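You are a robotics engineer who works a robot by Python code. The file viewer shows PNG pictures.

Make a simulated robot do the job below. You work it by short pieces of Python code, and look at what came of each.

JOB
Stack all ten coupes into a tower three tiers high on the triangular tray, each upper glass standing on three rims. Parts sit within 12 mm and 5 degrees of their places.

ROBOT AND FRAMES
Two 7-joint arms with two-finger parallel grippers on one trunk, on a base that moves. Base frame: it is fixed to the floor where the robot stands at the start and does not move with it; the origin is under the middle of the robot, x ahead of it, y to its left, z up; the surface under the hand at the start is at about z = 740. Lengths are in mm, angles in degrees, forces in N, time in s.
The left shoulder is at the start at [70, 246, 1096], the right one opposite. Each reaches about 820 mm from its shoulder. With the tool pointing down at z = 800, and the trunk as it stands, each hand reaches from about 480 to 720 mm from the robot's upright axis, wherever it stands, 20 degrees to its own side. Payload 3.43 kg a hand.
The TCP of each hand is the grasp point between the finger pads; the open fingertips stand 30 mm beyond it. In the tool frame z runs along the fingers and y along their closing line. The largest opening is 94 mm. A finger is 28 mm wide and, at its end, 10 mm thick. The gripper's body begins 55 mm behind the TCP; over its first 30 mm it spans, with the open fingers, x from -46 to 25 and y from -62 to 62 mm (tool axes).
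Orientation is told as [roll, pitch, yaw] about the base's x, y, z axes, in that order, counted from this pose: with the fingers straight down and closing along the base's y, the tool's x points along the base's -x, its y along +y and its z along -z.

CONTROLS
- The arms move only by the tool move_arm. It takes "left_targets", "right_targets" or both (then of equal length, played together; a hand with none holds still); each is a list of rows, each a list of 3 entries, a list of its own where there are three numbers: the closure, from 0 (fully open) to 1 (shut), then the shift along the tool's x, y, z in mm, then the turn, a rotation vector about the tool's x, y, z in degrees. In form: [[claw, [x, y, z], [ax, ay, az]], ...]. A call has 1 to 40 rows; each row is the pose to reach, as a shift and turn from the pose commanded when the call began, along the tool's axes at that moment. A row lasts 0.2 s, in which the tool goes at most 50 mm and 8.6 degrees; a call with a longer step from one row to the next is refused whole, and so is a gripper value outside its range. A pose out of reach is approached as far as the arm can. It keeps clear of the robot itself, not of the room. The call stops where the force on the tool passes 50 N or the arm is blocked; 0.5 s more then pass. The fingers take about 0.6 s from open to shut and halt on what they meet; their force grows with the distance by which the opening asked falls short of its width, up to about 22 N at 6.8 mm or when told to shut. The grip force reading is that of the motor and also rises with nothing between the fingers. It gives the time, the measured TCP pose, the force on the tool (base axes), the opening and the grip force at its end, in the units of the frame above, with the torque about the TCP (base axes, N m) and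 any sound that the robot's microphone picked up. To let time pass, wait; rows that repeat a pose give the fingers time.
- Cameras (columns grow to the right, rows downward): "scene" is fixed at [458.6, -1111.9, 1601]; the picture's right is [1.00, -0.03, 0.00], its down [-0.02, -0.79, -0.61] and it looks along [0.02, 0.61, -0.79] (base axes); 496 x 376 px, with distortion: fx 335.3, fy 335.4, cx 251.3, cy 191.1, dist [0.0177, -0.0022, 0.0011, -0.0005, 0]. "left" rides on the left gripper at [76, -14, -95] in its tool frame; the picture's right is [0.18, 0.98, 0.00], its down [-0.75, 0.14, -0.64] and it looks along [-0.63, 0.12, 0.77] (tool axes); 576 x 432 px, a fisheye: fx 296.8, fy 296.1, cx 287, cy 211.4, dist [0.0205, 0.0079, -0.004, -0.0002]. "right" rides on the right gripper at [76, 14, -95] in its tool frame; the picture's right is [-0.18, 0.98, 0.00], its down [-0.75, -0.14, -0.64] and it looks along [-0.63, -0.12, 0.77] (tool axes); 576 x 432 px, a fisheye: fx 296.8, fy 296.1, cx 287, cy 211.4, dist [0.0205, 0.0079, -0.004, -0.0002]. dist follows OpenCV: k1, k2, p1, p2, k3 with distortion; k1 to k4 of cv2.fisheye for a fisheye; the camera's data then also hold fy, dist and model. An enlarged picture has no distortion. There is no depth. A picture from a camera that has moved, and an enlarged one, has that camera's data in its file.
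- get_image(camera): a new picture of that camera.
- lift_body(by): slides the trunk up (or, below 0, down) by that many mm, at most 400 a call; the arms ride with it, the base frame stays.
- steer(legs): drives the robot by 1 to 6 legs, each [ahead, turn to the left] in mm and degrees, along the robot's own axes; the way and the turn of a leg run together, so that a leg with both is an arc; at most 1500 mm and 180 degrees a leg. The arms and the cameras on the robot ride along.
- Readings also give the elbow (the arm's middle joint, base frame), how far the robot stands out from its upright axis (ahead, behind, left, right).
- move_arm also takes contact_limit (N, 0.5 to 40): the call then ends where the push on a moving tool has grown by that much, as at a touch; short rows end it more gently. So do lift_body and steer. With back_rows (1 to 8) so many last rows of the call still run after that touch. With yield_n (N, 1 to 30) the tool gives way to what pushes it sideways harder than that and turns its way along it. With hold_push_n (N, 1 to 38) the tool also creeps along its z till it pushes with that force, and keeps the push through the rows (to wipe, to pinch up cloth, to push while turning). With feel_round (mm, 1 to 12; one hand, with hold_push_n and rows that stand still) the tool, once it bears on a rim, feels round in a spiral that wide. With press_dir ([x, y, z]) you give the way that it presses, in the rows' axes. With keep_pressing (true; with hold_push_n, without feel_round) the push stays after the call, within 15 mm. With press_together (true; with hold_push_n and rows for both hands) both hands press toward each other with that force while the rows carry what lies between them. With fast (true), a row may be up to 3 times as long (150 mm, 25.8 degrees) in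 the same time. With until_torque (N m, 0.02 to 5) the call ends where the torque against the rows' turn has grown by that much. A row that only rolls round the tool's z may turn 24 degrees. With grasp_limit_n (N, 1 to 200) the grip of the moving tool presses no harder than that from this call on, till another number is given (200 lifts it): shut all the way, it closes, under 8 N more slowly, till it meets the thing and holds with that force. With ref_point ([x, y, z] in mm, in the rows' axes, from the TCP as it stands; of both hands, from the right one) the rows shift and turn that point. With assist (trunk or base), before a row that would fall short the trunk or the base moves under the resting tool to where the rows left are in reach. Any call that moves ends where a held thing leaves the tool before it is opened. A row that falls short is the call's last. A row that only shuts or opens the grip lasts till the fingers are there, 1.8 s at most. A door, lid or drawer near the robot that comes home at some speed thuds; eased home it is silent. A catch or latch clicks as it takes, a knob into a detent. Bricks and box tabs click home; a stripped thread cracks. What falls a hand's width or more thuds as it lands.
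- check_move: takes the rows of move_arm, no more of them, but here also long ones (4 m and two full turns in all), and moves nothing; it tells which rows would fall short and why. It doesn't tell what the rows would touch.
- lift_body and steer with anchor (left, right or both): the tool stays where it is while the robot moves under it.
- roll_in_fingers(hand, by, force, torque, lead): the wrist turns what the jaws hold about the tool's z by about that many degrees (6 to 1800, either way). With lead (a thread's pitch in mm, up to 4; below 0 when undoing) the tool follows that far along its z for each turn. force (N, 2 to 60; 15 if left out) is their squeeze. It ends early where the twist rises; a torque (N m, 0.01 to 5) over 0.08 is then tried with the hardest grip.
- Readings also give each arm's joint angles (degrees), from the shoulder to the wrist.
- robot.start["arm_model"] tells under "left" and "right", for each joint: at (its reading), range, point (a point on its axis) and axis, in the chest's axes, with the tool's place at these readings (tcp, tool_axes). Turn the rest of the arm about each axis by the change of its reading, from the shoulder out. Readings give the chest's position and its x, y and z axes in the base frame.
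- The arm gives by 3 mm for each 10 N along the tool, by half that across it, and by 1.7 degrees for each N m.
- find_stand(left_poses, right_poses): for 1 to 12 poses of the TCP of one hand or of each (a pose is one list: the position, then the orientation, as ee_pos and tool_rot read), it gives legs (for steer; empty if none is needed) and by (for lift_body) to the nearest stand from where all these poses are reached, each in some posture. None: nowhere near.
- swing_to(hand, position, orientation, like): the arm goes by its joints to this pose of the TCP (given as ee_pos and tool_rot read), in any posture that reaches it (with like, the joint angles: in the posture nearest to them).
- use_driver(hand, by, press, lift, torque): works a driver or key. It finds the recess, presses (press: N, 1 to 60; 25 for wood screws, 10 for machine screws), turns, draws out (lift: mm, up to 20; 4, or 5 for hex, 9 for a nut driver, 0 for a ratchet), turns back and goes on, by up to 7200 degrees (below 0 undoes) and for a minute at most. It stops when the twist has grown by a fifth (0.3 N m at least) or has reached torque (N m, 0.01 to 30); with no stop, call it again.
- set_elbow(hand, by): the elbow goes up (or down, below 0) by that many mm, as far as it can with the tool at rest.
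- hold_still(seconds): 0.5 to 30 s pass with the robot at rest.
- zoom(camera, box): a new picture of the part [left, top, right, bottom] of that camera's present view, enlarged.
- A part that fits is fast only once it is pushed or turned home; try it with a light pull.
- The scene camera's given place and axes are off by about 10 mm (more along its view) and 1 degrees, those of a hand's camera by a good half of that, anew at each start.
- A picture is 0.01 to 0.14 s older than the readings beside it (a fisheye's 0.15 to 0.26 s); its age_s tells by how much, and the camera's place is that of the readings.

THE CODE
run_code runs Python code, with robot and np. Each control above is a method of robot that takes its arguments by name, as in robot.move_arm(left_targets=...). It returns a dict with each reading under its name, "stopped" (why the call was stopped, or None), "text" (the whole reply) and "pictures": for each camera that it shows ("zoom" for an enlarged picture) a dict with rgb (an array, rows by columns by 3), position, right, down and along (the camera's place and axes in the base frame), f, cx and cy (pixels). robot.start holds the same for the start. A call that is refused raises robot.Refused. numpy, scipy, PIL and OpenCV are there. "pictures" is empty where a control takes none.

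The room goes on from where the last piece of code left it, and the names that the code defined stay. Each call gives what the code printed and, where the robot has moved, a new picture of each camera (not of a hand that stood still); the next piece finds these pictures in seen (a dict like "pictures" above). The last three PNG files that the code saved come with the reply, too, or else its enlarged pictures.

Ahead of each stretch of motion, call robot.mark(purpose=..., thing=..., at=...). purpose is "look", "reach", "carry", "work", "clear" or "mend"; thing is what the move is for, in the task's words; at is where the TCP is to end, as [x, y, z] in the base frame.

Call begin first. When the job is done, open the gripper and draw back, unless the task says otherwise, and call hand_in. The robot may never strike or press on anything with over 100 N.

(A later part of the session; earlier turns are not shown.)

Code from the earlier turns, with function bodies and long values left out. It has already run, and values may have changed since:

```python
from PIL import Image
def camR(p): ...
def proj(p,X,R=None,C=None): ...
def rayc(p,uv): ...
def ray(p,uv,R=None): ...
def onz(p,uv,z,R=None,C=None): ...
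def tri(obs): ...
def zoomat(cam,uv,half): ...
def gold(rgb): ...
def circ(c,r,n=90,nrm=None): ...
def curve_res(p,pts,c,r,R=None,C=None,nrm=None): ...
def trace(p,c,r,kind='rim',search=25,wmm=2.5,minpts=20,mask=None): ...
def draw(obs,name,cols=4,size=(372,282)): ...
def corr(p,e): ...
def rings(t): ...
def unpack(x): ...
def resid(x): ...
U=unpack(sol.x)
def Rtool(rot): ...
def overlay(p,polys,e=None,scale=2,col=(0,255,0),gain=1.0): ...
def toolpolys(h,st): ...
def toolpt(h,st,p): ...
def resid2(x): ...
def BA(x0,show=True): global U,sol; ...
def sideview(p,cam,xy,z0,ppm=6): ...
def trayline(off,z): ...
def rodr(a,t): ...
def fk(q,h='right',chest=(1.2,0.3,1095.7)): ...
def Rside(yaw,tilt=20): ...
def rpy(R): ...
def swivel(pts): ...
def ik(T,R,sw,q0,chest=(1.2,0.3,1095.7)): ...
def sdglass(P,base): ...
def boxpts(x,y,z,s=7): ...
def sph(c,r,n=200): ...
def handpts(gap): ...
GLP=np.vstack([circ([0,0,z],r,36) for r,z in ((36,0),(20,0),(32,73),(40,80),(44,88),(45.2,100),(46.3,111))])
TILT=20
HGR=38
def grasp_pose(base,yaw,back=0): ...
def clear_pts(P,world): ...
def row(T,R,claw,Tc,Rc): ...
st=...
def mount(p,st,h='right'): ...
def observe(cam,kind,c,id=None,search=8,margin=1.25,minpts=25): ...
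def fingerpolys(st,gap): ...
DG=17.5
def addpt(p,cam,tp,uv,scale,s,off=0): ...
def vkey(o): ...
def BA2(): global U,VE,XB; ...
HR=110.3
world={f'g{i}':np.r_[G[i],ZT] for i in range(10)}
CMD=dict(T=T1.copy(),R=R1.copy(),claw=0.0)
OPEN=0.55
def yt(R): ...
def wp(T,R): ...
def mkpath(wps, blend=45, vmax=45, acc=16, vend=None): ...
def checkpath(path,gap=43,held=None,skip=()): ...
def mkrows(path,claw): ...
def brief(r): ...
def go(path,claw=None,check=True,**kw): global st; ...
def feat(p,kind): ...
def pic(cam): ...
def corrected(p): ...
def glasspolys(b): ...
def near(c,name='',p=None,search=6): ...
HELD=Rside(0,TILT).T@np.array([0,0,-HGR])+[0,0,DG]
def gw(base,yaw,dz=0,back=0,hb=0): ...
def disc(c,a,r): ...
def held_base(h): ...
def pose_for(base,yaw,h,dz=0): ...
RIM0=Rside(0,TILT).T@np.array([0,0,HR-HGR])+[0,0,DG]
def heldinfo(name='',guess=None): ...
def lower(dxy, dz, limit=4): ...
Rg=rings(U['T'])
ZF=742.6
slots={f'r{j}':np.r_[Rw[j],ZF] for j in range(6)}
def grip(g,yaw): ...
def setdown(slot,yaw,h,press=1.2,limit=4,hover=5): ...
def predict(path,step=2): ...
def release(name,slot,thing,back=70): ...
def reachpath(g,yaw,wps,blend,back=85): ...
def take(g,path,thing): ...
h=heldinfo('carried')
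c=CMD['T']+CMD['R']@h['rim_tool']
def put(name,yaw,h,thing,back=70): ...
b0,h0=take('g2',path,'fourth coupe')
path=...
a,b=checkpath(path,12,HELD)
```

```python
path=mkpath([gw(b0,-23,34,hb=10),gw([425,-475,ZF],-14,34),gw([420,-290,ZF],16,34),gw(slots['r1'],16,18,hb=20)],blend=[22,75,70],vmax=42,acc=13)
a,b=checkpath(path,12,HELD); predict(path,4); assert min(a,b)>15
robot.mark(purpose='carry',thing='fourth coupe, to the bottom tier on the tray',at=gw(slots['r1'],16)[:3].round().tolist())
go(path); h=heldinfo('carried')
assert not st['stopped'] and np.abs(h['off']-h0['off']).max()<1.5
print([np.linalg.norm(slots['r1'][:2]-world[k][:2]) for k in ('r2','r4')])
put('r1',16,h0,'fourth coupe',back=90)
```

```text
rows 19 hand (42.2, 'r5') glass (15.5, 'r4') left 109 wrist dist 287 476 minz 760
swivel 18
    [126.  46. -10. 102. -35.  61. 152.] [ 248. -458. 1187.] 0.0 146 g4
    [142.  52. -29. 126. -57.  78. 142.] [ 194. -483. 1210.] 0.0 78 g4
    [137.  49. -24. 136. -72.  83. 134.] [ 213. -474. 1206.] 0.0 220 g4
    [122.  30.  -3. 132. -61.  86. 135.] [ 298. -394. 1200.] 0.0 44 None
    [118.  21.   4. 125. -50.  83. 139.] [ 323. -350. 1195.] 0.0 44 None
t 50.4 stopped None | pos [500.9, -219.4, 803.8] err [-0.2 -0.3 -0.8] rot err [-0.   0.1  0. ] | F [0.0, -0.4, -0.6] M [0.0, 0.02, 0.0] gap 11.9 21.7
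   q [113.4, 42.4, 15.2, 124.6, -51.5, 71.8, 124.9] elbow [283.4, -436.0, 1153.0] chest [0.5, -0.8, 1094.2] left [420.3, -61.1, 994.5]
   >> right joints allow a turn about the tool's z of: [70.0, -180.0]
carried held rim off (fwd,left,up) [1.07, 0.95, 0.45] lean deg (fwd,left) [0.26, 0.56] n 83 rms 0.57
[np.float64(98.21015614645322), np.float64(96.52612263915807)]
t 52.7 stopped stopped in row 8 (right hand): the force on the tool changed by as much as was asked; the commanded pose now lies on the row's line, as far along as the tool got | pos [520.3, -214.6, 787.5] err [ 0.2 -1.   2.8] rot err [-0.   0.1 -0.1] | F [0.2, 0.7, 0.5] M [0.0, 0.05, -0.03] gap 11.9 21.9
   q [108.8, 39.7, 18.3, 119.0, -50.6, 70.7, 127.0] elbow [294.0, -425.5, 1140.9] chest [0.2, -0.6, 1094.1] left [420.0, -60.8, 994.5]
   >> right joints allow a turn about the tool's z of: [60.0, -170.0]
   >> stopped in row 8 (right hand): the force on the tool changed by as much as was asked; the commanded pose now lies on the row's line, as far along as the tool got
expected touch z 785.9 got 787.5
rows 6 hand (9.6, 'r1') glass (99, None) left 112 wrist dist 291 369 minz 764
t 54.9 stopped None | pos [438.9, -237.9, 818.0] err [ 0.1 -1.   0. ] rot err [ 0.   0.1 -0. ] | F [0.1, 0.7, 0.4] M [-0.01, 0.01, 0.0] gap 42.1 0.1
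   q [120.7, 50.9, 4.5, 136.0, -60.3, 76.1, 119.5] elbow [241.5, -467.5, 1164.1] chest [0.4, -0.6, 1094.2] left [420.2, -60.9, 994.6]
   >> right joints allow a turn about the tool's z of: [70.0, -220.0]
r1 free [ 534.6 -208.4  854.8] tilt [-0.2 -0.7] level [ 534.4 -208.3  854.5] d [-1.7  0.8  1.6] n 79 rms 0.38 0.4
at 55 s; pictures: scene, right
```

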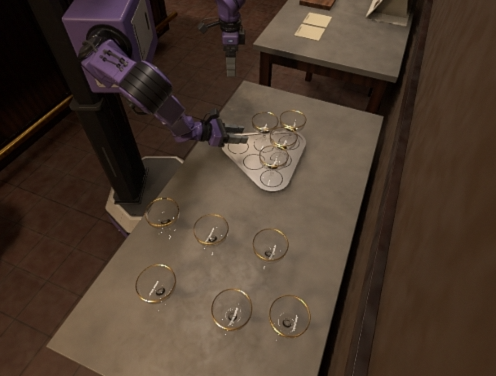

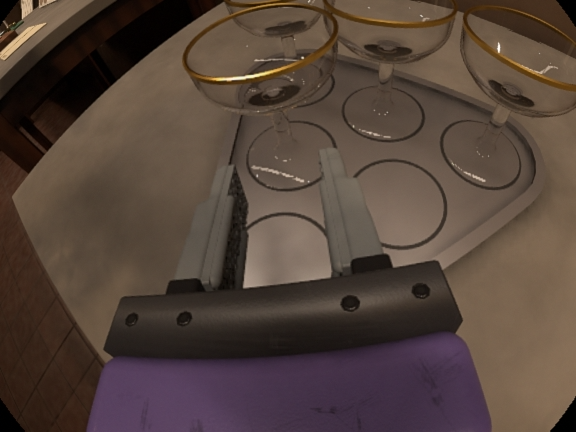

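```python
ZF=743.7
for k in slots: slots[k][2]=ZF
for k in world:
    if k[0]=='r': world[k][2]=ZF
for k in ('r2','r4','r5','r1'): o=observe('scene','rim',world[k]+[0,2.5,-2.5+HR],k,search=0)
for yaw in (-80,-92):
    path=reachpath('g4',yaw,[np.r_[365,-400,822,-40,20]],[90],back=80)
    a,b=checkpath(path[1:],skip=('g4',)); checkpath(path[1:]); predict(path,3); print(robot.check_move(right_targets=mkrows(path,OPEN))['text'])
```

```text
scene rim r2 c [ 633.1 -195.6  852. ] d [-0.4 -1.9  0.5] tilt [ 0.3 -0.1] n 114 rms 0.24 sc 1.7
scene rim r4 c [ 593.6 -284.   851.6] d [0.  0.1 0.1] tilt [ 0.5 -0.1] n 101 rms 0.31 sc 1.8
scene rim r5 c [ 555.9 -374.2  851.7] d [-0.1 -0.   0.2] tilt [ 0.5 -0.1] n 102 rms 0.27 sc 1.9
scene rim r1 c [ 535.7 -206.1  851.7] d [0.4 0.1 0.2] tilt [ 0.4 -0.1] n 116 rms 0.26 sc 1.7
rows 20 hand (28.8, 'r1') glass (99, None) left 121 wrist dist 255 315 minz 760
rows 20 hand (9.6, 'g4') glass (99, None) left 121 wrist dist 255 315 minz 760
swivel 42
    [121.  52.   2. 139. -58.  88. 115.] [ 239. -474. 1161.] 0.0 230 g4
    [120.  53.   0. 142. -54. 108. 110.] [ 237. -477. 1158.] 0.0 227 g4
    [121.  53.  -1. 143. -46. 123. 110.] [ 233. -479. 1158.] 0.0 226 g4
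    [122.  57.  -4. 143. -42. 136. 111.] [ 218. -491. 1151.] 0.0 203 g4
    [129.  65. -14. 143. -40. 142. 112.] [ 178. -513. 1144.] 0.0 180 g4
    [160.  75. -45. 136. -38. 130. 114.] [ 108. -532. 1136.] 0.0 170 g4
    [177.  78. -61. 131. -36. 121. 115.] [  86. -535. 1131.] 0.0 145 g4
every row is in reach
rows 21 hand (28.8, 'r1') glass (99, None) left 121 wrist dist 260 333 minz 760
rows 21 hand (9.6, 'g4') glass (99, None) left 121 wrist dist 260 333 minz 760
swivel 42
    [121.  51.   4. 136. -60.  78. 119.] [ 244. -470. 1163.] 0.0 232 g4
    [121.  52.   1. 140. -57.  96. 112.] [ 238. -476. 1159.] 0.0 228 g4
    [120.  53.  -0. 142. -51. 114. 110.] [ 236. -477. 1158.] 0.0 227 g4
    [121.  53.   0. 142. -42. 128. 111.] [ 236. -477. 1158.] 0.0 227 g4
    [120.  53.   1. 141. -30. 137. 116.] [ 236. -478. 1156.] 0.0 224 g4
    [123.  57.  -2. 138. -15. 137. 123.] [ 217. -491. 1155.] 0.0 203 g4
    [135.  69. -16. 132. -16. 131. 121.] [ 159. -520. 1143.] 0.0 135 g4
    [145.  74. -26. 127. -19. 125. 119.] [ 131. -529. 1134.] 0.0 93 g4
every row is in reach
at 55 s; pictures: scene, 161_zoom.png, 162_zoom.png, 163_zoom.png
```

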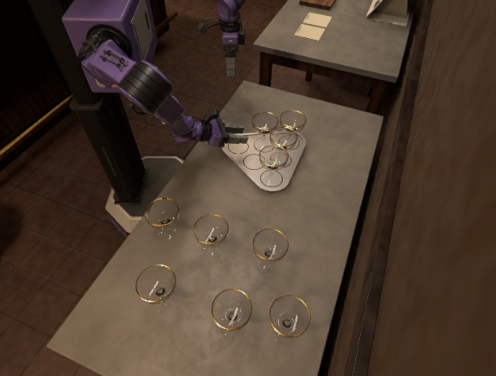

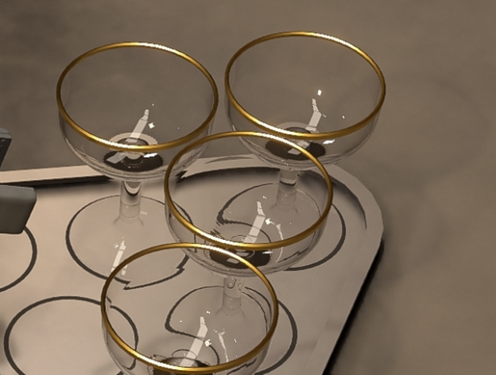

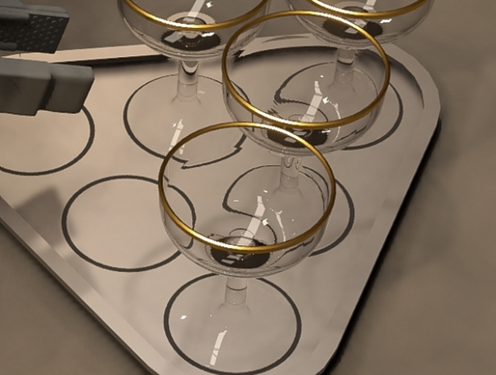

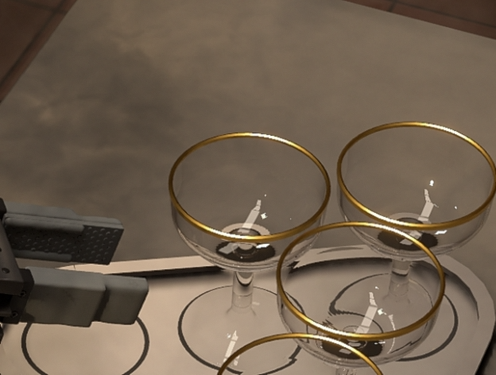

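```python
def ww(W,yaw,tilt=20): return np.r_[np.array(W,float)+190*Rside(yaw,tilt)[:,2],yaw,tilt]
def predict(path,step=2,sw=None):
    q=np.array(st['right_joint angles']); ch=st['chest position']; sw=swivel(fk(q,'right',ch)[2]) if sw is None else sw; out=[]
    for T,R in path:
        q,e=ik(T,R,sw,q,ch); t,r,p,ax=fk(q,'right',ch)
        seg=np.vstack([np.linspace(p[3],p[5],14)[:-1],np.linspace(p[1],p[3],8)]); c=clear_pts(seg,world)
        cf=np.linalg.norm(np.cross(t+r@[88,16,-108]-p[5],ax[4]))-43
        out.append((q.round(),p[3].round(),round(e,1),round(c[0]-55) if c[1] else '-',c[1],'cam',round(cf)))
    print('swivel',round(sw),'min cam',min(o[-1] for o in out))
    for o in out[::-1][::step][::-1]: print('   ',*o)
path=reachpath('g4',-104,[ww([268,-345,884],-25,22)],[80],back=66)
a,b=checkpath(path[1:],skip=('g4',)); checkpath(path[1:]); predict(path,3); print(robot.check_move(right_targets=mkrows(path,OPEN))['text'])
print([clear_pts(T+handpts(43)@R.T,world) for T,R in path])
```

```text
rows 22 hand (28.8, 'r1') glass (99, None) left 121 wrist dist 288 358 minz 760
rows 22 hand (9.6, 'g4') glass (99, None) left 121 wrist dist 288 358 minz 760
swivel 42 min cam 15
    [122.  53.   2. 136. -59.  79. 118.] [ 235. -477. 1163.] 0.0 230 g4 cam 72
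    [129.  59.  -5. 136. -52.  85. 117.] [ 204. -496. 1164.] 0.0 193 g4 cam 68
    [133.  61.  -9. 135. -42.  94. 116.] [ 189. -503. 1165.] 0.0 176 g4 cam 61
    [126.  58.  -3. 136. -32. 115. 115.] [ 211. -493. 1161.] 0.0 192 g4 cam 37
    [122.  55.   2. 134. -18. 128. 120.] [ 228. -483. 1158.] 0.0 207 g4 cam 19
    [122.  56.   3. 130.  -1. 131. 126.] [ 223. -486. 1157.] 0.0 203 g4 cam 15
    [127.  64.  -4. 125.   3. 129. 126.] [ 187. -508. 1146.] 0.0 136 g4 cam 17
    [132.  70. -10. 122.  -2. 126. 123.] [ 160. -520. 1136.] 0.0 90 g4 cam 21
every row is in reach
[(28.7, 'r1'), (30.9, 'r1'), (37.9, 'r1'), (51.8, 'r5'), (52.1, 'r5'), (49.3, 'r5'), (45.0, 'r5'), (52.6, 'r5'), (68.2, 'r5'), (87.1, 'r5'), (100.0, 'g4'), (94.4, 'g4'), (79.1, 'g4'), (59.9, 'g4'), (43.1, 'g4'), (29.9, 'g4'), (21.2, 'g4'), (16.7, 'g4'), (11.8, 'g4'), (9.6, 'g4'), (9.6, 'g4'), (9.6, 'g4'), (9.6, 'g4')]
at 55 s; pictures: scene
```

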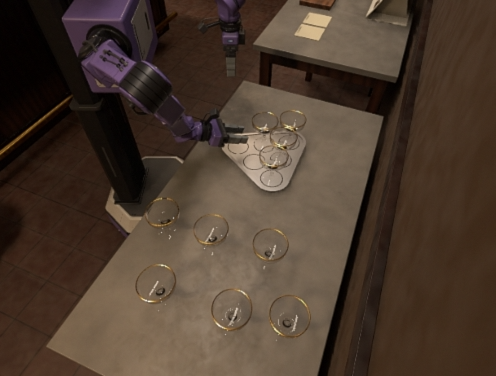

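```python
for yaw,sw in ((-30,0),(-15,-10),(-40,5)):
    path=reachpath('g4',yaw,[ww([190,-425,876],0,20)],[90],back=66)
    a,b=checkpath(path[1:],skip=('g4',)); checkpath(path[1:]); predict(path,3,sw); print(robot.check_move(right_targets=mkrows(path,OPEN))['text'])
    print([clear_pts(T+handpts(43)@R.T,world)[0] for T,R in path])
```

```text
rows 17 hand (28.8, 'r1') glass (99, None) left 121 wrist dist 286 345 minz 760
rows 17 hand (-2.6, 'g4') glass (99, None) left 121 wrist dist 286 345 minz 760
swivel 0 min cam 46
    [121.  23. -14. 137. -67. 103. 137.] [ 310. -368. 1207.] 0.0 - None cam 47
    [132.  45. -33. 135. -80.  96. 137.] [ 230. -463. 1205.] 0.0 195 g4 cam 53
    [157.  60. -64. 135. -89.  94. 135.] [ 129. -511. 1201.] 0.0 216 g4 cam 56
    [-166.   62. -106.  134.  -95.   90.  138.] [  34. -515. 1202.] 0.0 - None cam 59
    [-165.   63. -107.  128.  -90.   90.  141.] [  34. -518. 1193.] 0.0 - None cam 59
    [-178.   66.  -92.  125.  -84.   90.  143.] [  67. -524. 1183.] 0.0 - None cam 59
every row is in reach
[31.3, 42.1, 64.1, 75.0, 93.0, 75.0, 51.1, 31.6, 14.1, 13.9, 0.7, -2.6, 3.2, 7.8, 9.6, 9.6, 9.6, 9.6]
rows 16 hand (28.8, 'r1') glass (99, None) left 121 wrist dist 286 380 minz 760
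rows 16 hand (-7.7, 'g4') glass (99, None) left 121 wrist dist 286 380 minz 760
swivel -10 min cam 40
    [119.   7. -11. 137. -60. 108. 144.] [ 336. -287. 1207.] 0.0 - None cam 41
    [123.  32. -26. 136. -77. 106. 139.] [ 286. -410. 1203.] 0.0 - None cam 43
    [142.  54. -53. 133. -93. 100. 139.] [ 179. -494. 1203.] 0.0 127 g4 cam 50
    [ 177.   62.  -95.  126. -108.   94.  145.] [  73. -516. 1205.] 0.0 - None cam 55
    [-178.   64. -101.  119. -107.   93.  150.] [  61. -520. 1194.] 0.0 - None cam 56
    [ 168.   66.  -85.  117. -101.   94.  151.] [  92. -524. 1181.] 0.0 - None cam 56
every row is in reach
[31.5, 43.4, 67.7, 77.2, 98.0, 64.2, 36.3, 11.6, -1.4, -5.4, -7.3, -0.6, 6.3, 9.5, 9.6, 9.6, 9.6]
rows 17 hand (28.8, 'r1') glass (99, None) left 121 wrist dist 281 326 minz 760
rows 17 hand (0.2, 'g4') glass (99, None) left 121 wrist dist 281 326 minz 760
swivel 5 min cam 49
    [123.  29. -14. 137. -68.  99. 135.] [ 296. -392. 1206.] 0.0 - None cam 50
    [136.  50. -35. 135. -80.  92. 136.] [ 209. -478. 1204.] 0.0 171 g4 cam 57
    [160.  62. -65. 137. -84.  94. 131.] [ 120. -515. 1196.] 0.0 236 g4 cam 56
    [-163.   63. -105.  138.  -86.   94.  130.] [  33. -519. 1192.] 0.0 - None cam 57
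    [-163.   65. -105.  134.  -79.   95.  133.] [  34. -521. 1185.] 0.0 - None cam 55
    [-178.   68.  -88.  129.  -73.   94.  137.] [  69. -526. 1178.] 0.0 - None cam 55
every row is in reach
[31.4, 42.9, 66.3, 76.3, 95.6, 72.7, 52.3, 36.5, 22.7, 23.2, 6.5, 0.2, 4.9, 8.3, 9.6, 9.6, 9.6, 9.6]
at 55 s; pictures: scene
```

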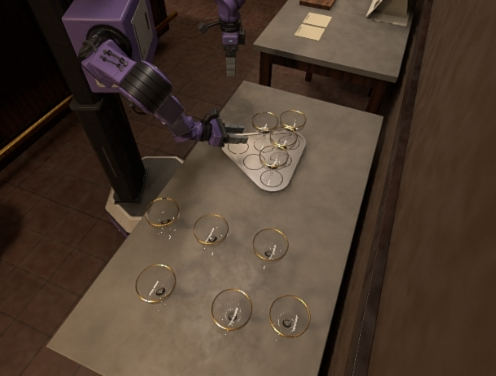

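```python
def setgrasp(tilt,hgr):
    global TILT,HGR,RIM0,HELD
    TILT,HGR=tilt,hgr; RIM0=Rside(0,TILT).T@np.array([0,0,HR-HGR])+[0,0,DG]; HELD=Rside(0,TILT).T@np.array([0,0,-HGR])+[0,0,DG]
setgrasp(24,36)
path=mkpath([ww([275,-335,900],-25,28),gw(world['g4'],-105,0.5,70)],blend=80,acc=18,vmax=46)
a,b=checkpath(path[1:]); predict(path,4); assert a>12
robot.mark(purpose='reach',thing='fifth coupe',at=gw(world['g4'],-105)[:3].round().tolist())
go(path); o=near(world['g4']+[0,0,HR],'g4')
z=zoomat('scene',(190,125),48); Image.fromarray(overlay(z,[],U['E']['scene'],gain=1.7)).save('a.png')
```

```text
rows 20 hand (13.7, 'g4') glass (99, None) left 121 wrist dist 284 324 minz 785
swivel 42 min cam 23
    [121.  51.   4. 136. -60.  77. 119.] [ 242. -471. 1164.] 0.0 232 g4 cam 73
    [130.  57.  -4. 137. -46.  83. 117.] [ 210. -490. 1173.] 0.0 219 g4 cam 70
    [134.  58.  -8. 137. -29.  94. 118.] [ 199. -494. 1179.] 0.0 207 g4 cam 60
    [128.  54.  -1. 137. -14. 116. 122.] [ 222. -482. 1175.] 0.0 223 g4 cam 33
    [128.  56.  -1. 132.   6. 124. 129.] [ 216. -486. 1172.] 0.0 218 g4 cam 23
    [131.  58.  -3. 129.  14. 125. 131.] [ 203. -494. 1171.] 0.0 197 g4 cam 23
t 59.5 stopped None | pos [257.4, -508.4, 811.3] err [0.5 0.8 0. ] rot err [ 0.1 -0.1 -0. ] | F [-0.5, -0.9, 0.2] M [0.0, 0.02, 0.01] gap 42.1 0.0
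   q [131.3, 69.3, 0.3, 128.9, -2.3, 137.7, 116.5] elbow [163.9, -518.3, 1139.8] chest [0.8, -0.4, 1095.2] left [420.1, -61.0, 994.6]
   >> right joints allow a turn about the tool's z of: [90.0, -340.0]
g4 free [ 235.9 -588.3  851.4] tilt [-0.8  0.5] level [ 235.9 -587.8  851.3] d [-0.3 -1.4  1.8] n 69 rms 0.39 0.51
at 60 s; pictures: scene, right, a.png
```

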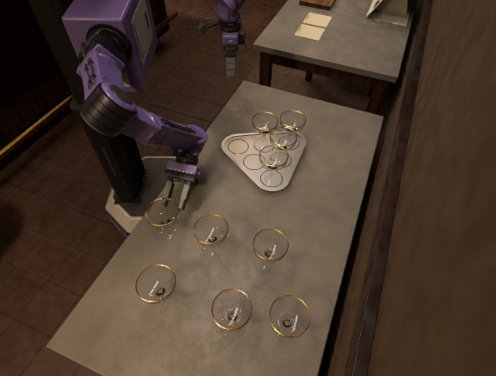

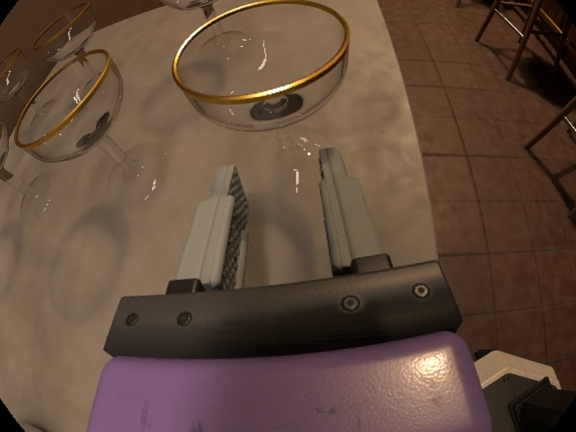

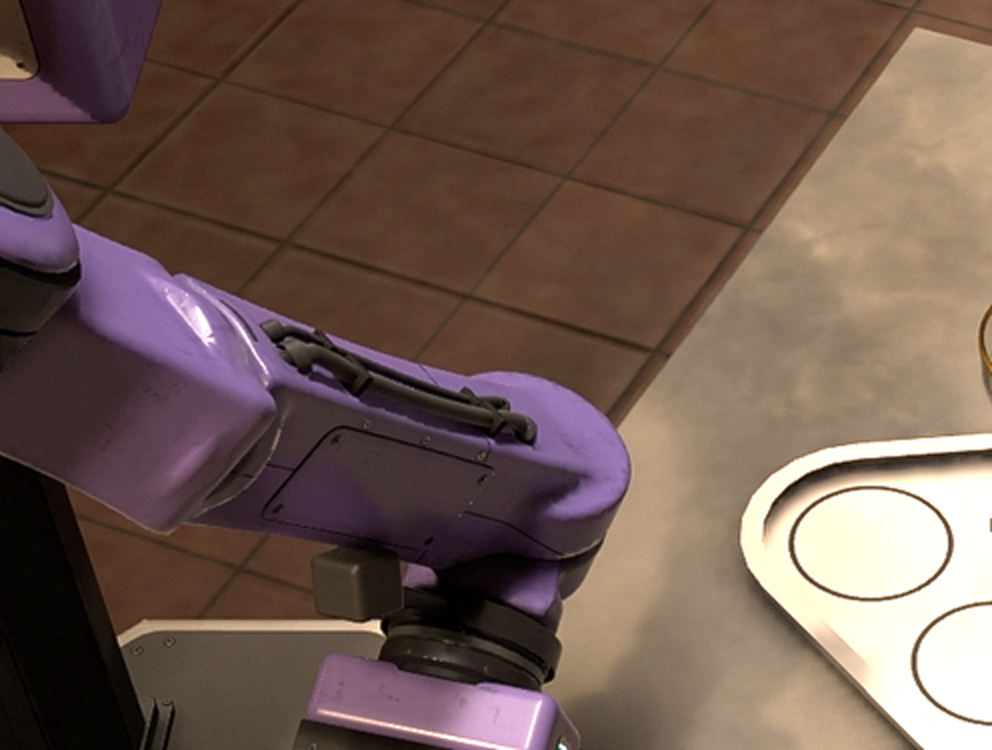

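```python
world['g4'][:2]=[236,-587.8]
o=near(world['g5']+[0,0,HR],'g5')
path=mkpath([gw(world['g4'],-105,0.5)],vmax=30,acc=14)
for sw in (None,62,25): predict(path,3,sw)
t,r,p,ax=fk(st['right_joint angles'],'right',st['chest position']); c=t+r@[90,16,-110]-p[5]
e1=ax[5]-(ax[5]@ax[4])*ax[4]; e1/=np.linalg.norm(e1); e2=np.cross(ax[4],e1); print('cam in forearm axes',c@e1,c@e2,-c@ax[4])
W=np.array(st['right_ee_pos'])-190*Rtool(st['right_tool_rot'])[:,2]
polys=[np.array([W-d*ax[4]+a*e1+b*e2 for a,b in ((-45,-26),(30,-26),(30,26),(-45,26))]) for d in (70,110,150)]+[(W+c)[None]]
Image.fromarray(overlay(z,polys,U['E']['scene'],gain=1.7)).save('a.png')
Image.fromarray(overlay(pic('left'),polys,U['E']['left'],gain=1.8)).save('b.png')
```

```text
g5 free [ 373.8 -646.   850.4] tilt [-0.5 -0.6] level [ 373.  -644.6  850.8] d [-0.4 -2.6  1.4] n 102 rms 0.27 0.43
swivel 54 min cam 8
    [141.  76. -12. 125.  -8. 133. 114.] [ 133. -529. 1127.] 0.0 113 g4 cam 14
    [153.  80. -25. 122. -10. 129. 113.] [ 112. -534. 1118.] 0.0 77 g4 cam 20
swivel 62 min cam 0
    [154.  84. -22. 125. -20. 141. 103.] [ 105. -535. 1103.] 0.0 96 g4 cam 9
    [-163.   86.  -66.  122.  -21.  135.  103.] [  84. -537. 1094.] 0.0 72 g4 cam 17
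swivel 25 min cam 45
    [129.  50. -11. 125.  26. 105. 145.] [ 231. -471. 1189.] 0.0 206 g4 cam 45
    [130.  54. -14. 122.  21. 104. 143.] [ 213. -486. 1178.] 0.0 131 g4 cam 45
cam in forearm axes 37.11467218868047 -31.099236754110095 111.42078320214374
at 60 s; pictures: a.png, b.png
```

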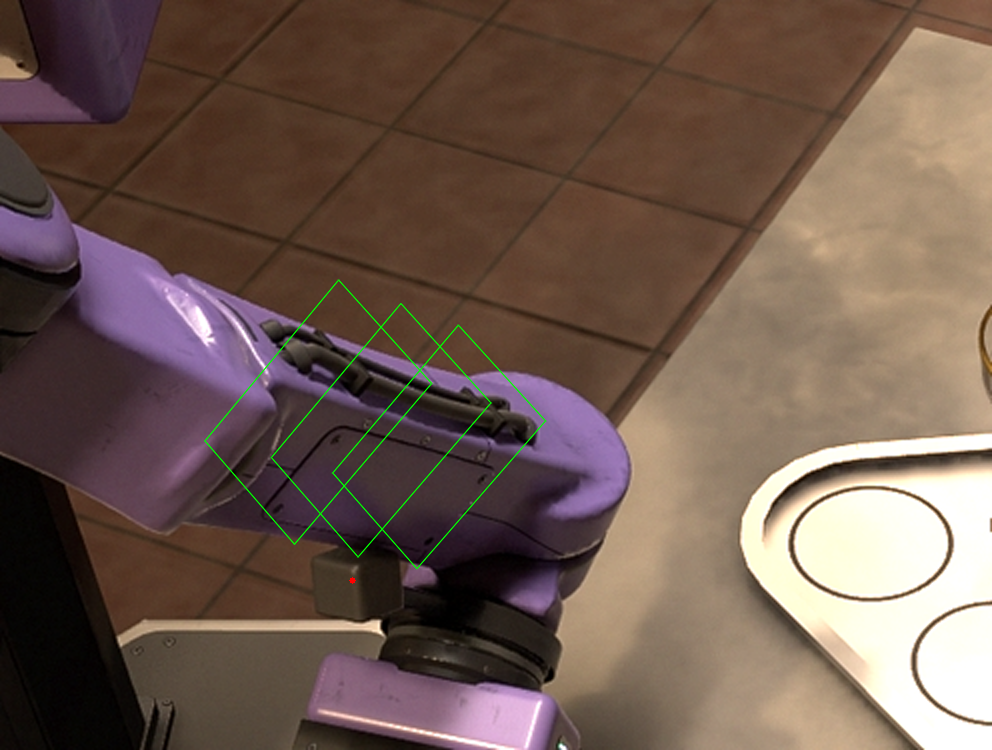

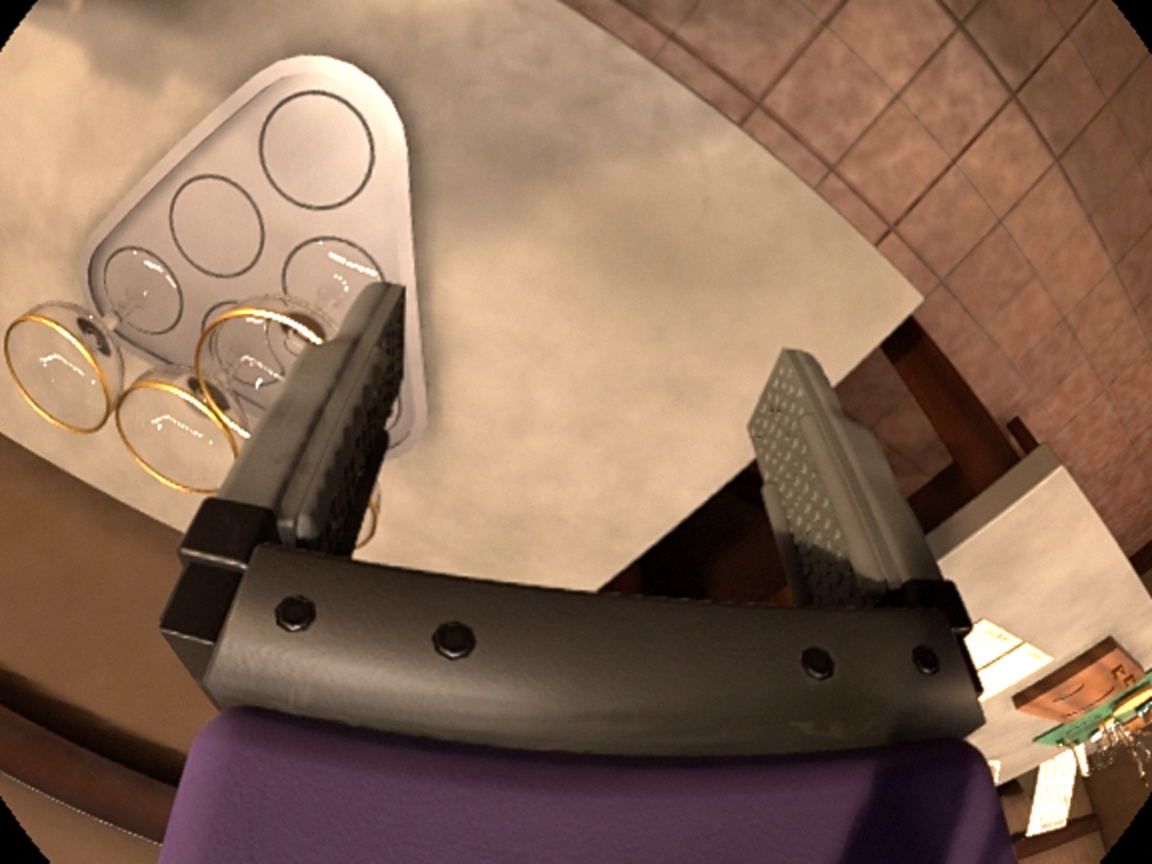

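```python
st=robot.set_elbow(hand='right',by=58); brief(st)
assert np.abs(np.array(st['right_ee_pos'])-CMD['T']).max()<3
world['g5'][:2]=[373.3,-643.3]
path=mkpath([gw(world['g4'],-105,0.5)],vmax=30,acc=14); a,b=checkpath(path); assert a>3
b0,h0=take('g4',path,'fifth coupe')
path=mkpath([gw(b0,-102,30,hb=8),gw([345,-490,ZF],-55,32),gw([425,-340,ZF],-6,32),gw(slots['r3'],5,18,hb=20)],blend=[20,70,45],vmax=42,acc=13)
a,b=checkpath(path,12,HELD); predict(path,4); print([clear_pts(GLP+T+R@HELD,world) for T,R in path])
```

```text
t 60.9 stopped None | pos [257.2, -508.4, 811.1] err [ 0.3  0.8 -0.2] rot err [ 0.1 -0.1 -0. ] | F [0.3, -0.5, 0.5] M [0.01, 0.01, -0.01] gap 42.1 0.2
   q [129.6, 47.5, -5.5, 129.0, 28.1, 111.6, 143.1] elbow [237.4, -462.4, 1195.8] chest [-0.6, -1.2, 1095.2] left [420.1, -61.1, 994.7]
rows 6 hand (9.3, 'g4') glass (99, None) left 203 wrist dist 325 356 minz 758
t 62.9 stopped None | pos [242.1, -573.1, 781.9] err [ 2.  -0.7 -0.9] rot err [ 0.1 -0.   0. ] | F [-1.0, 0.1, 0.5] M [0.05, 0.01, 0.0] gap 11.7 22.1
   q [129.7, 53.7, -14.4, 122.1, 22.3, 103.1, 143.8] elbow [213.9, -481.0, 1179.6] chest [-0.5, -1.1, 1095.2] left [420.1, -60.9, 994.7]
   >> right joints allow a turn about the tool's z of: [60.0, -360.0]
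gripped held rim off (fwd,left,up) [-0.19, 0.72, 0.47] lean deg (fwd,left) [-0.23, 0.15] n 82 rms 0.46
rows 23 hand (46.6, 'r1') glass (18.3, 'r1') left 162 wrist dist 261 356 minz 758
swivel 24 min cam 40
    [137.  50. -19. 129.  19. 104. 143.] [ 210. -476. 1207.] 0.0 - None cam 45
    [134.  47. -15. 136.  -1. 108. 139.] [ 229. -463. 1207.] 0.0 - None cam 41
    [132.  46. -14. 141. -24. 109. 132.] [ 236. -459. 1205.] 0.0 - None cam 40
    [130.  44. -13. 142. -43. 103. 127.] [ 243. -455. 1203.] 0.0 - None cam 47
    [128.  41.  -8. 137. -51.  87. 129.] [ 257. -441. 1204.] 0.0 - None cam 63
    [124.  38.  -3. 131. -51.  80. 133.] [ 273. -427. 1199.] 0.0 - None cam 68
[(56.1, 'g5'), (58.3, 'g5'), (56.9, 'g5'), (51.9, 'g5'), (47.3, 'g5'), (45.4, 'g5'), (46.4, 'g5'), (50.2, 'g5'), (56.8, 'g5'), (67.4, 'g5'), (81.6, 'g5'), (98.7, 'g5'), (100.7, 'r5'), (85.7, 'r5'), (72.2, 'r5'), (60.8, 'r5'), (52.2, 'r5'), (42.8, 'r5'), (32.9, 'r5'), (25.1, 'r5'), (21.3, 'r5'), (19.9, 'r5'), (18.3, 'r1')]
at 63 s; pictures: scene, right
```

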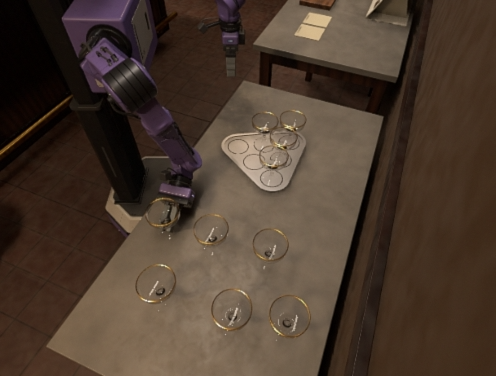

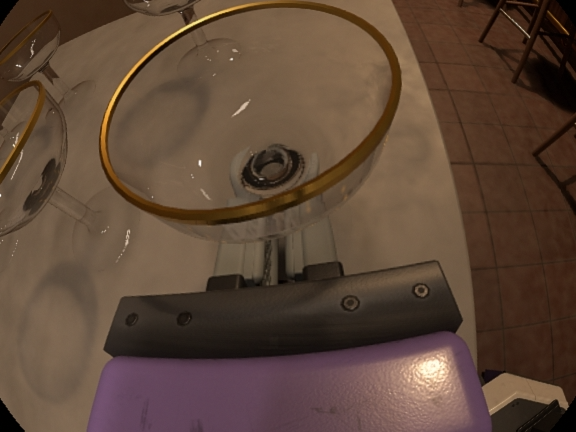

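```python
path=mkpath([gw(b0,-102,26,hb=10),gw([375,-495,ZF],-52,24),gw([425,-340,ZF],4,26),gw(slots['r3'],8,16,hb=18)],blend=[20,70,45],vmax=44,acc=14)
a,b=checkpath(path,12,HELD); predict(path,6); print([clear_pts(GLP+T+R@HELD,world)[0] for T,R in path]); assert min(a,b)>15
print([np.linalg.norm(slots['r3'][:2]-world[k][:2]) for k in ('r1','r4','r5')])
robot.mark(purpose='carry',thing='fifth coupe, to the bottom tier on the tray',at=gw(slots['r3'],8)[:3].round().tolist())
go(path); h=heldinfo('carried')
assert not st['stopped'] and np.abs(h['off']-h0['off']).max()<1.5
slots['r3'][0]-=0.6
put('r3',8,h0,'fifth coupe',back=72)
```

```text
rows 22 hand (46.5, 'r5') glass (16.8, 'r5') left 168 wrist dist 276 356 minz 758
swivel 24 min cam 43
    [134.  49. -16. 130.  14. 105. 142.] [ 221. -471. 1203.] 0.0 - None cam 44
    [131.  46. -13. 136. -20. 104. 133.] [ 236. -461. 1202.] 0.0 - None cam 46
    [134.  50. -19. 139. -55.  88. 128.] [ 218. -475. 1200.] 0.0 - None cam 63
    [125.  40.  -4. 130. -54.  76. 135.] [ 267. -435. 1197.] 0.0 - None cam 70
[56.3, 58.2, 53.6, 45.2, 38.2, 34.9, 35.6, 40.3, 49.2, 63.0, 80.4, 93.2, 79.7, 68.1, 58.3, 51.1, 46.7, 38.3, 27.9, 21.0, 17.5, 16.8]
[np.float64(97.61414943031194), np.float64(96.77376653172891), np.float64(97.4583774475948)]
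t 67.8 stopped None | pos [464.5, -303.8, 802.1] err [ 0.6 -0.4 -0.7] rot err [ 0.1  0.2 -0.1] | F [1.4, -0.3, -1.0] M [0.0, -0.02, 0.0] gap 11.7 21.5
   q [120.9, 12.5, -11.6, 130.2, -51.7, 91.3, 152.1] elbow [327.2, -312.7, 1216.1] chest [-0.3, -1.1, 1095.0] left [420.3, -61.0, 994.6]
   >> right joints allow a turn about the tool's z of: [60.0, -90.0]
carried held rim off (fwd,left,up) [-0.35, 0.8, 0.21] lean deg (fwd,left) [0.61, 0.33] n 67 rms 0.64
t 70.4 stopped stopped in row 8 (right hand): the force on the tool changed by as much as was asked; the commanded pose now lies on the row's line, as far along as the tool got | pos [482.0, -301.6, 785.9] err [-0.2 -0.8  0.8] rot err [ 0.   0.  -0.1] | F [0.2, 0.0, 0.4] M [-0.06, 0.07, -0.01] gap 11.7 21.9
   q [117.3, 12.1, -9.7, 125.0, -49.4, 89.1, 153.5] elbow [333.0, -312.9, 1196.7] chest [-0.5, -0.9, 1095.5] left [420.1, -60.8, 994.6]
   >> right joints allow a turn about the tool's z of: [60.0, -90.0]
   >> stopped in row 8 (right hand): the force on the tool changed by as much as was asked; the commanded pose now lies on the row's line, as far along as the tool got
expected touch z 786.3 got 785.9
rows 6 hand (10.3, 'r3') glass (99, None) left 173 wrist dist 283 344 minz 761
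t 72.4 stopped None | pos [417.4, -310.2, 814.5] err [ 0.3 -0.3 -0.4] rot err [ 0.   0.  -0.1] | F [0.2, -0.2, 0.7] M [0.04, 0.0, 0.01] gap 43.0 0.1
   q [121.9, 13.0, -15.9, 138.0, -59.0, 101.0, 146.9] elbow [323.2, -319.8, 1220.4] chest [-0.3, 0.8, 1094.3] left [420.1, -61.0, 994.6]
   >> right joints allow a turn about the tool's z of: [60.0, -100.0]
r3 free [ 494.6 -300.1  858.1] tilt [ 0.7 -4.7] level [ 494.4 -299.9  855.1] d [-2.6 -1.2  1.1] n 57 rms 0.33 1.47
at 72 s; pictures: scene, right
```

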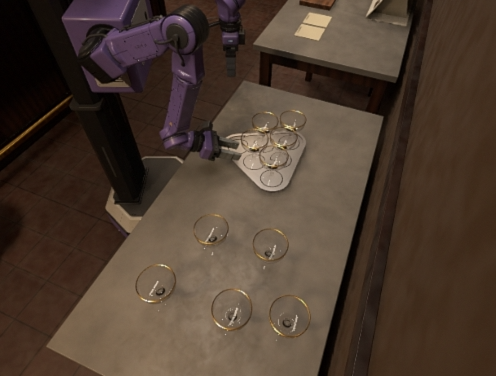

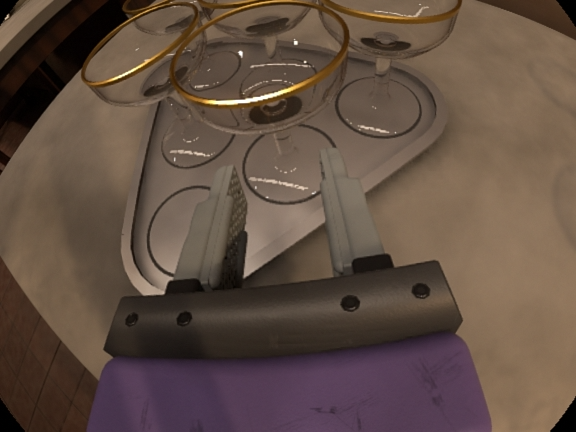

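```python
o=observe('left','rim',slots['r3']+[0,0,HR],'r3',search=0); o2=observe('scene','rim',slots['r3']+[0,2.5,-2.5+HR],'r3',search=0)
world['r3'][:2]=(o['c'][:2]+o2['c'][:2]-[0,2.5])/2
o=observe('scene','rim',world['r1']+[0,2.5,-2.5+HR],'r1',search=0)
setgrasp(20,38)
path=reachpath('g5',-38,[np.r_[385,-335,822,8,22]],[35],back=100)
a,b=checkpath(path[1:],skip=('g5',)); predict(path,3); print([clear_pts(T+handpts(43)@R.T,world) for T,R in path]); print(robot.check_move(right_targets=mkrows(path,OPEN))['text'])
Image.fromarray(pic('left')['rgb']).save('a.png')
```

```text
left rim r3 c [ 497.2 -299.4  853. ] d [ 0.3 -0.7 -1. ] tilt [-0.4 -0.5] n 96 rms 0.84 sc 5.0
scene rim r3 c [ 496.7 -296.7  852. ] d [-0.3 -0.5  0.5] tilt [ 0.5 -0.1] n 104 rms 0.28 sc 1.8
scene rim r1 c [ 535.6 -206.5  852. ] d [ 0.3 -0.3  0.5] tilt [ 0.4 -0.1] n 111 rms 0.24 sc 1.7
rows 15 hand (14.4, 'r3') glass (99, None) left 173 wrist dist 270 400 minz 760
swivel -10 min cam 42
    [122.  15. -17. 139. -62. 102. 145.] [ 319. -331. 1218.] 0.0 - None cam 47
    [126.  32. -29. 140. -73. 107. 138.] [ 276. -412. 1213.] 0.0 - None cam 42
    [133.  43. -40. 138. -70. 106. 141.] [ 232. -456. 1213.] 0.0 - None cam 44
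    [138.  48. -48. 133. -61. 101. 149.] [ 203. -475. 1214.] 0.0 - None cam 49
    [129.  47. -40. 119. -49.  90. 160.] [ 225. -470. 1193.] 0.0 - None cam 61
    [124.  47. -35. 112. -45.  85. 164.] [ 236. -468. 1180.] 0.0 - None cam 65
[(18.6, 'r3'), (32.5, 'r3'), (49.9, 'r3'), (69.6, 'r3'), (95.1, 'r3'), (99, None), (84.4, 'g5'), (59.9, 'g5'), (43.5, 'g5'), (38.0, 'g5'), (28.2, 'g5'), (13.2, 'g5'), (9.6, 'g5'), (9.6, 'g5'), (9.6, 'g5'), (9.6, 'g5')]
every row is in reach
at 72 s; pictures: scene, a.png
```

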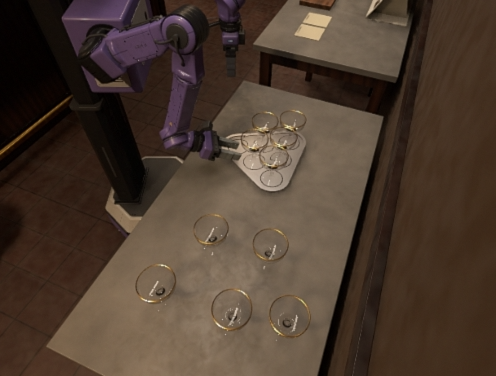

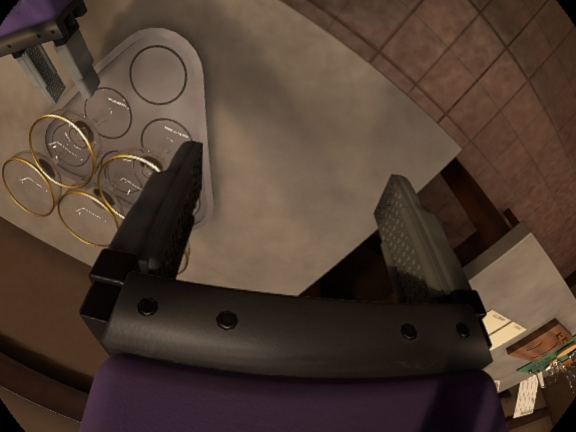

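```python
b0,h0=take('g5',path,'sixth coupe')
slots['r0'][:2]+=[-0.5,0]
print([np.linalg.norm(slots['r0'][:2]-world[k][:2]) for k in ('r1','r3')])
path=mkpath([gw(b0,-36,26,hb=8),gw([362,-340,ZF],24,26),gw(slots['r0'],28,20,hb=20)],blend=[20,60],vmax=44,acc=14)
a,b=checkpath(path,12,HELD); predict(path,4); print([clear_pts(GLP+T+R@HELD,world)[0] for T,R in path]); print(robot.check_move(right_targets=mkrows(path,1))['text'])
```

```text
t 76.9 stopped None | pos [361.0, -634.0, 783.5] err [ 0.7 -0.8 -0.2] rot err [-0.  -0.1  0.1] | F [0.1, 0.2, 0.3] M [-0.02, -0.03, 0.0] gap 11.8 21.8
   q [130.4, 52.4, -35.8, 111.9, -46.7, 82.3, 158.6] elbow [207.2, -485.4, 1186.6] chest [-0.3, 0.9, 1094.0] left [420.1, -60.8, 994.6]
   >> right joints allow a turn about the tool's z of: [20.0, -320.0]
gripped held rim off (fwd,left,up) [0.11, 0.77, -0.98] lean deg (fwd,left) [0.36, 0.49] n 93 rms 0.55
[np.float64(97.29156740718572), np.float64(98.04009882215274)]
rows 18 hand (36.3, 'r3') glass (9.6, 'r3') left 138 wrist dist 291 400 minz 760
swivel -2 min cam 49
    [137.  51. -42. 116. -51.  82. 159.] [ 199. -482. 1203.] 0.0 - None cam 67
    [142.  51. -46. 125. -74.  89. 151.] [ 189. -483. 1211.] 0.0 - None cam 60
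    [139.  49. -43. 132. -94.  90. 142.] [ 199. -478. 1211.] 0.0 - None cam 58
    [124.  34. -22. 136. -90.  95. 135.] [ 279. -416. 1203.] 0.0 - None cam 54
    [119.  18. -11. 135. -78. 100. 136.] [ 323. -342. 1200.] 0.0 - None cam 49
[72.1, 78.8, 85.5, 96.3, 99, 99, 99, 99, 99, 87.1, 69.8, 53.5, 33.4, 17.4, 10.2, 10.1, 11.9, 12.9]
every row is in reach
at 77 s; pictures: scene, right
```

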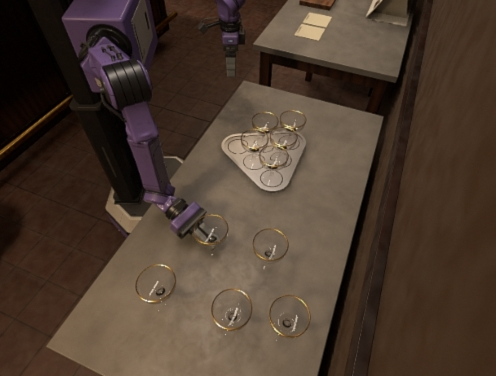

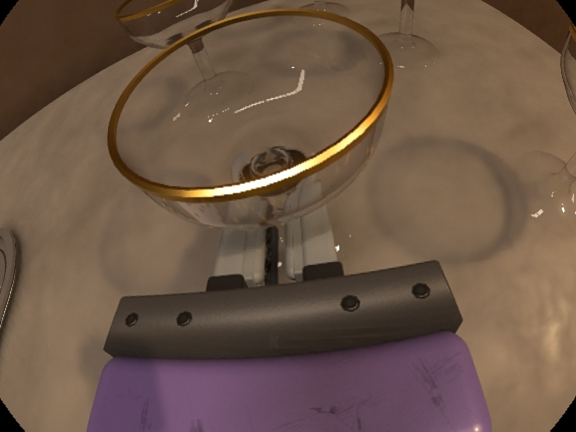

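```python
path=mkpath([gw(b0,-36,26,hb=8),gw([355,-280,ZF],28,26),gw(slots['r0']+[-18,3,0],28,18)],blend=[20,60],vmax=44,acc=14)
a,b=checkpath(path,12,HELD); predict(path,6); print([clear_pts(GLP+T+R@HELD,world)[0] for T,R in path]); assert min(a,b)>15
robot.mark(purpose='carry',thing='sixth coupe, to the bottom tier on the tray',at=gw(slots['r0'],28)[:3].round().tolist())
go(path); h=heldinfo('carried')
assert not st['stopped'] and np.abs(h['off']-h0['off']).max()<1.5
put('r0',28,h0,'sixth coupe',back=85)
```

```text
rows 19 hand (50.2, 'r3') glass (21.6, 'r3') left 127 wrist dist 277 400 minz 760
swivel -2 min cam 47
    [132.  52. -38. 113. -47.  82. 159.] [ 206. -484. 1188.] 0.0 - None cam 66
    [140.  50. -45. 129. -77.  92. 146.] [ 193. -482. 1211.] 0.0 - None cam 57
    [130.  44. -32. 138. -96.  94. 132.] [ 237. -458. 1201.] 0.0 - None cam 56
    [117.  16.  -9. 136. -75. 102. 135.] [ 330. -327. 1196.] 0.0 - None cam 47
[72.0, 78.4, 85.5, 96.4, 99, 99, 99, 99, 99, 86.2, 69.5, 57.3, 50.9, 44.7, 34.8, 26.6, 22.7, 21.9, 21.6]
t 81.4 stopped None | pos [406.6, -226.0, 805.5] err [ 0.4 -0.8 -0.2] rot err [ 0.   0.  -0.1] | F [0.0, -0.7, -0.8] M [-0.01, -0.01, -0.02] gap 11.7 22.2
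   q [120.4, 39.5, -4.5, 135.7, -75.5, 81.4, 128.7] elbow [274.6, -429.4, 1185.1] chest [-0.1, 0.8, 1094.0] left [420.2, -61.0, 994.5]
   >> right joints allow a turn about the tool's z of: [50.0, -320.0]
carried held rim off (fwd,left,up) [0.03, 0.83, -0.93] lean deg (fwd,left) [0.49, 0.65] n 88 rms 0.61
t 83.4 stopped None | pos [426.1, -228.4, 788.5] err [ 1.2 -0.6  1. ] rot err [ 0.1 -0.1 -0.2] | F [0.6, 0.4, 0.2] M [0.04, -0.02, 0.0] gap 11.7 22.5
   q [116.0, 38.7, -1.2, 130.2, -74.8, 80.2, 131.2] elbow [286.8, -429.7, 1166.9] chest [-0.2, 0.8, 1094.0] left [420.2, -61.0, 994.6]
   >> right joints allow a turn about the tool's z of: [40.0, -320.0]
expected touch z 788.7 got 788.5
rows 6 hand (10.0, 'r0') glass (99, None) left 130 wrist dist 268 319 minz 764
t 85.5 stopped None | pos [354.1, -263.3, 817.6] err [-0.3  2.   1.1] rot err [ 0.1 -0.1 -0.2] | F [-1.4, 0.3, 0.9] M [0.02, 0.0, -0.02] gap 42.6 0.1
   q [127.7, 43.5, -21.1, 140.9, -90.1, 86.4, 128.4] elbow [245.7, -453.3, 1198.5] chest [-0.3, 0.8, 1094.0] left [420.1, -60.9, 994.6]
   >> right joints allow a turn about the tool's z of: [40.0, -300.0]
r0 free [ 438.  -220.6  855. ] tilt [ 0.  -0.3] level [ 437.6 -220.8  855.2] d [-1.2 -0.4  1.2] n 87 rms 0.41 0.41
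at 85 s; pictures: scene, right
```

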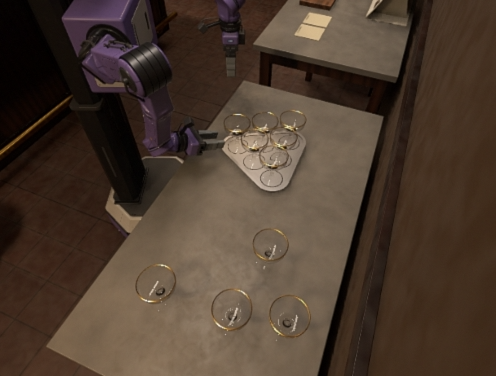

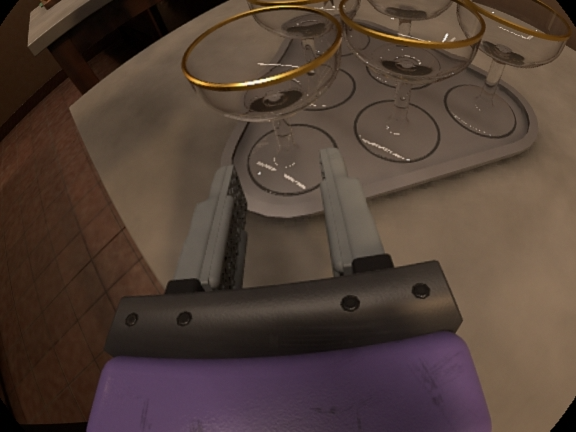

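```python
for k in ('r0','r1','r2','r3','r4','r5'):
    o=observe('scene','rim',world[k]+[0,2.5,-2.5+HR],k,search=0)
    d=o['c']-o['pc']['position']; c=o['c']+d*(853.6-o['c'][2])/d[2]; print('   ->',c,world[k],'ring off',c[:2]-Rg[int(k[1])])
    world[k][:2]=(world[k][:2]+c[:2]-[0,0.8])/2
o=observe('left','rim',world['r0']+[0,0,HR],'r0',search=0)
for k in ('g6','g7','g8','g9'): o=observe('scene','rim',world[k]+[0,0,HR],k,search=0)
HT=111.6
for n,ks in dict(a=('r1','r2','r4'),b=('r3','r4','r5'),c=('r0','r1','r3')).items(): slots[n]=np.mean([world[k] for k in ks],0)+[0,0,HT]
cen=np.mean([slots[n] for n in 'abc'],0)
for n in 'abc': slots[n]=cen+(slots[n]-cen)*1.006; print(n,slots[n])
path=reachpath('g6',-38,[np.r_[338,-300,822,26,20]],[28],back=100)
a,b=checkpath(path[1:],skip=('g6',)); predict(path,4); print([clear_pts(T+handpts(43)@R.T,world) for T,R in path]); print(robot.check_move(right_targets=mkrows(path,OPEN))['text'])
z=zoomat('scene',(265,148),42); Image.fromarray(overlay(z,[],U['E']['scene'],gain=1.2)).save('a.png')
```

```text
scene rim r0 c [ 438.1 -217.2  850.7] d [-0.   1.  -0.8] tilt [ 0.5 -0.1] n 112 rms 0.28 sc 1.8
   -> [ 438.2 -220.6  853.6] [ 438.1 -220.6  743.7] ring off [-2.5  0.5]
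scene rim r1 c [ 535.6 -206.3  851.9] d [ 0.3 -0.2  0.4] tilt [ 0.4 -0.1] n 111 rms 0.25 sc 1.7
   -> [ 535.5 -208.3  853.6] [ 535.3 -208.7  743.7] ring off [-0.8  1.5]
scene rim r2 c [ 633.1 -195.4  851.9] d [-0.4 -1.8  0.4] tilt [ 0.3 -0.1] n 114 rms 0.24 sc 1.7
   -> [ 632.7 -197.5  853.6] [ 633.5 -196.1  743.7] ring off [0.9 1. ]
scene rim r3 c [ 496.7 -296.4  851.8] d [-0.2  0.4  0.3] tilt [ 0.5 -0.1] n 99 rms 0.29 sc 1.8
   -> [ 496.6 -298.4  853.6] [ 497.  -299.3  743.7] ring off [-1.6 -0.2]
scene rim r4 c [ 593.6 -284.   851.6] d [-0.   0.1  0.1] tilt [ 0.4 -0.1] n 99 rms 0.29 sc 1.8
   -> [ 593.2 -286.1  853.6] [ 593.6 -286.6  743.7] ring off [-0.5  0.8]
scene rim r5 c [ 556.  -374.   851.5] d [-0.   0.2 -0. ] tilt [ 0.6 -0.1] n 101 rms 0.27 sc 1.9
   -> [ 555.7 -376.   853.6] [ 556.  -376.7  743.7] ring off [-0.1 -0.7]
left rim r0 c [ 438.9 -221.   853.3] d [ 0.7 -0.  -0.7] tilt [-0.4 -0.1] n 97 rms 0.57 sc 5.0
scene rim g6 c [ 529.5 -687.6  847.7] d [ 0.1  1.  -1.8] tilt [ 0.5 -0.1] n 120 rms 0.2 sc 2.4
scene rim g7 c [ 251.5 -789.4  847.7] d [-0.5  0.6 -1.8] tilt [0.3 0. ] n 120 rms 0.27 sc 2.8
scene rim g8 c [ 432.9 -852.4  847.1] d [-0.   0.7 -2.4] tilt [0.6 0.3] n 120 rms 0.17 sc 2.8
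scene rim g9 c [ 563.  -869.5  849.5] d [-0. -0.  0.] tilt [-0.1 -0.2] n 120 rms 0.28 sc 2.9
a [ 587.6 -230.8  855.3]
b [ 548.7 -321.3  855.3]
c [ 489.8 -242.9  855.3]
rows 18 hand (24.6, 'r0') glass (99, None) left 180 wrist dist 268 508 minz 760
swivel 10 min cam 65
    [141.  52. -37. 140. -95.  81. 134.] [ 191. -484. 1208.] 0.0 - None cam 67
    [145.  52. -40. 132. -79.  82. 142.] [ 182. -485. 1216.] 0.0 - None cam 65
    [141.  50. -34. 121. -53.  77. 151.] [ 197. -478. 1215.] 0.0 - None cam 69
    [128.  50. -21.  99. -30.  63. 157.] [ 226. -475. 1182.] 0.0 - None cam 76
    [115.  51. -11.  83. -27.  54. 162.] [ 242. -475. 1142.] 0.0 - None cam 78
[(28.3, 'r0'), (41.1, 'r0'), (50.3, 'r0'), (62.1, 'r0'), (70.6, 'r3'), (73.3, 'r3'), (85.4, 'r3'), (96.0, 'r5'), (101.1, 'r5'), (99, None), (93.0, 'g6'), (69.9, 'g6'), (50.5, 'g6'), (29.2, 'g6'), (12.2, 'g6'), (9.6, 'g6'), (9.6, 'g6'), (9.6, 'g6'), (9.6, 'g6')]
every row is in reach
at 85 s; pictures: scene, a.png
```

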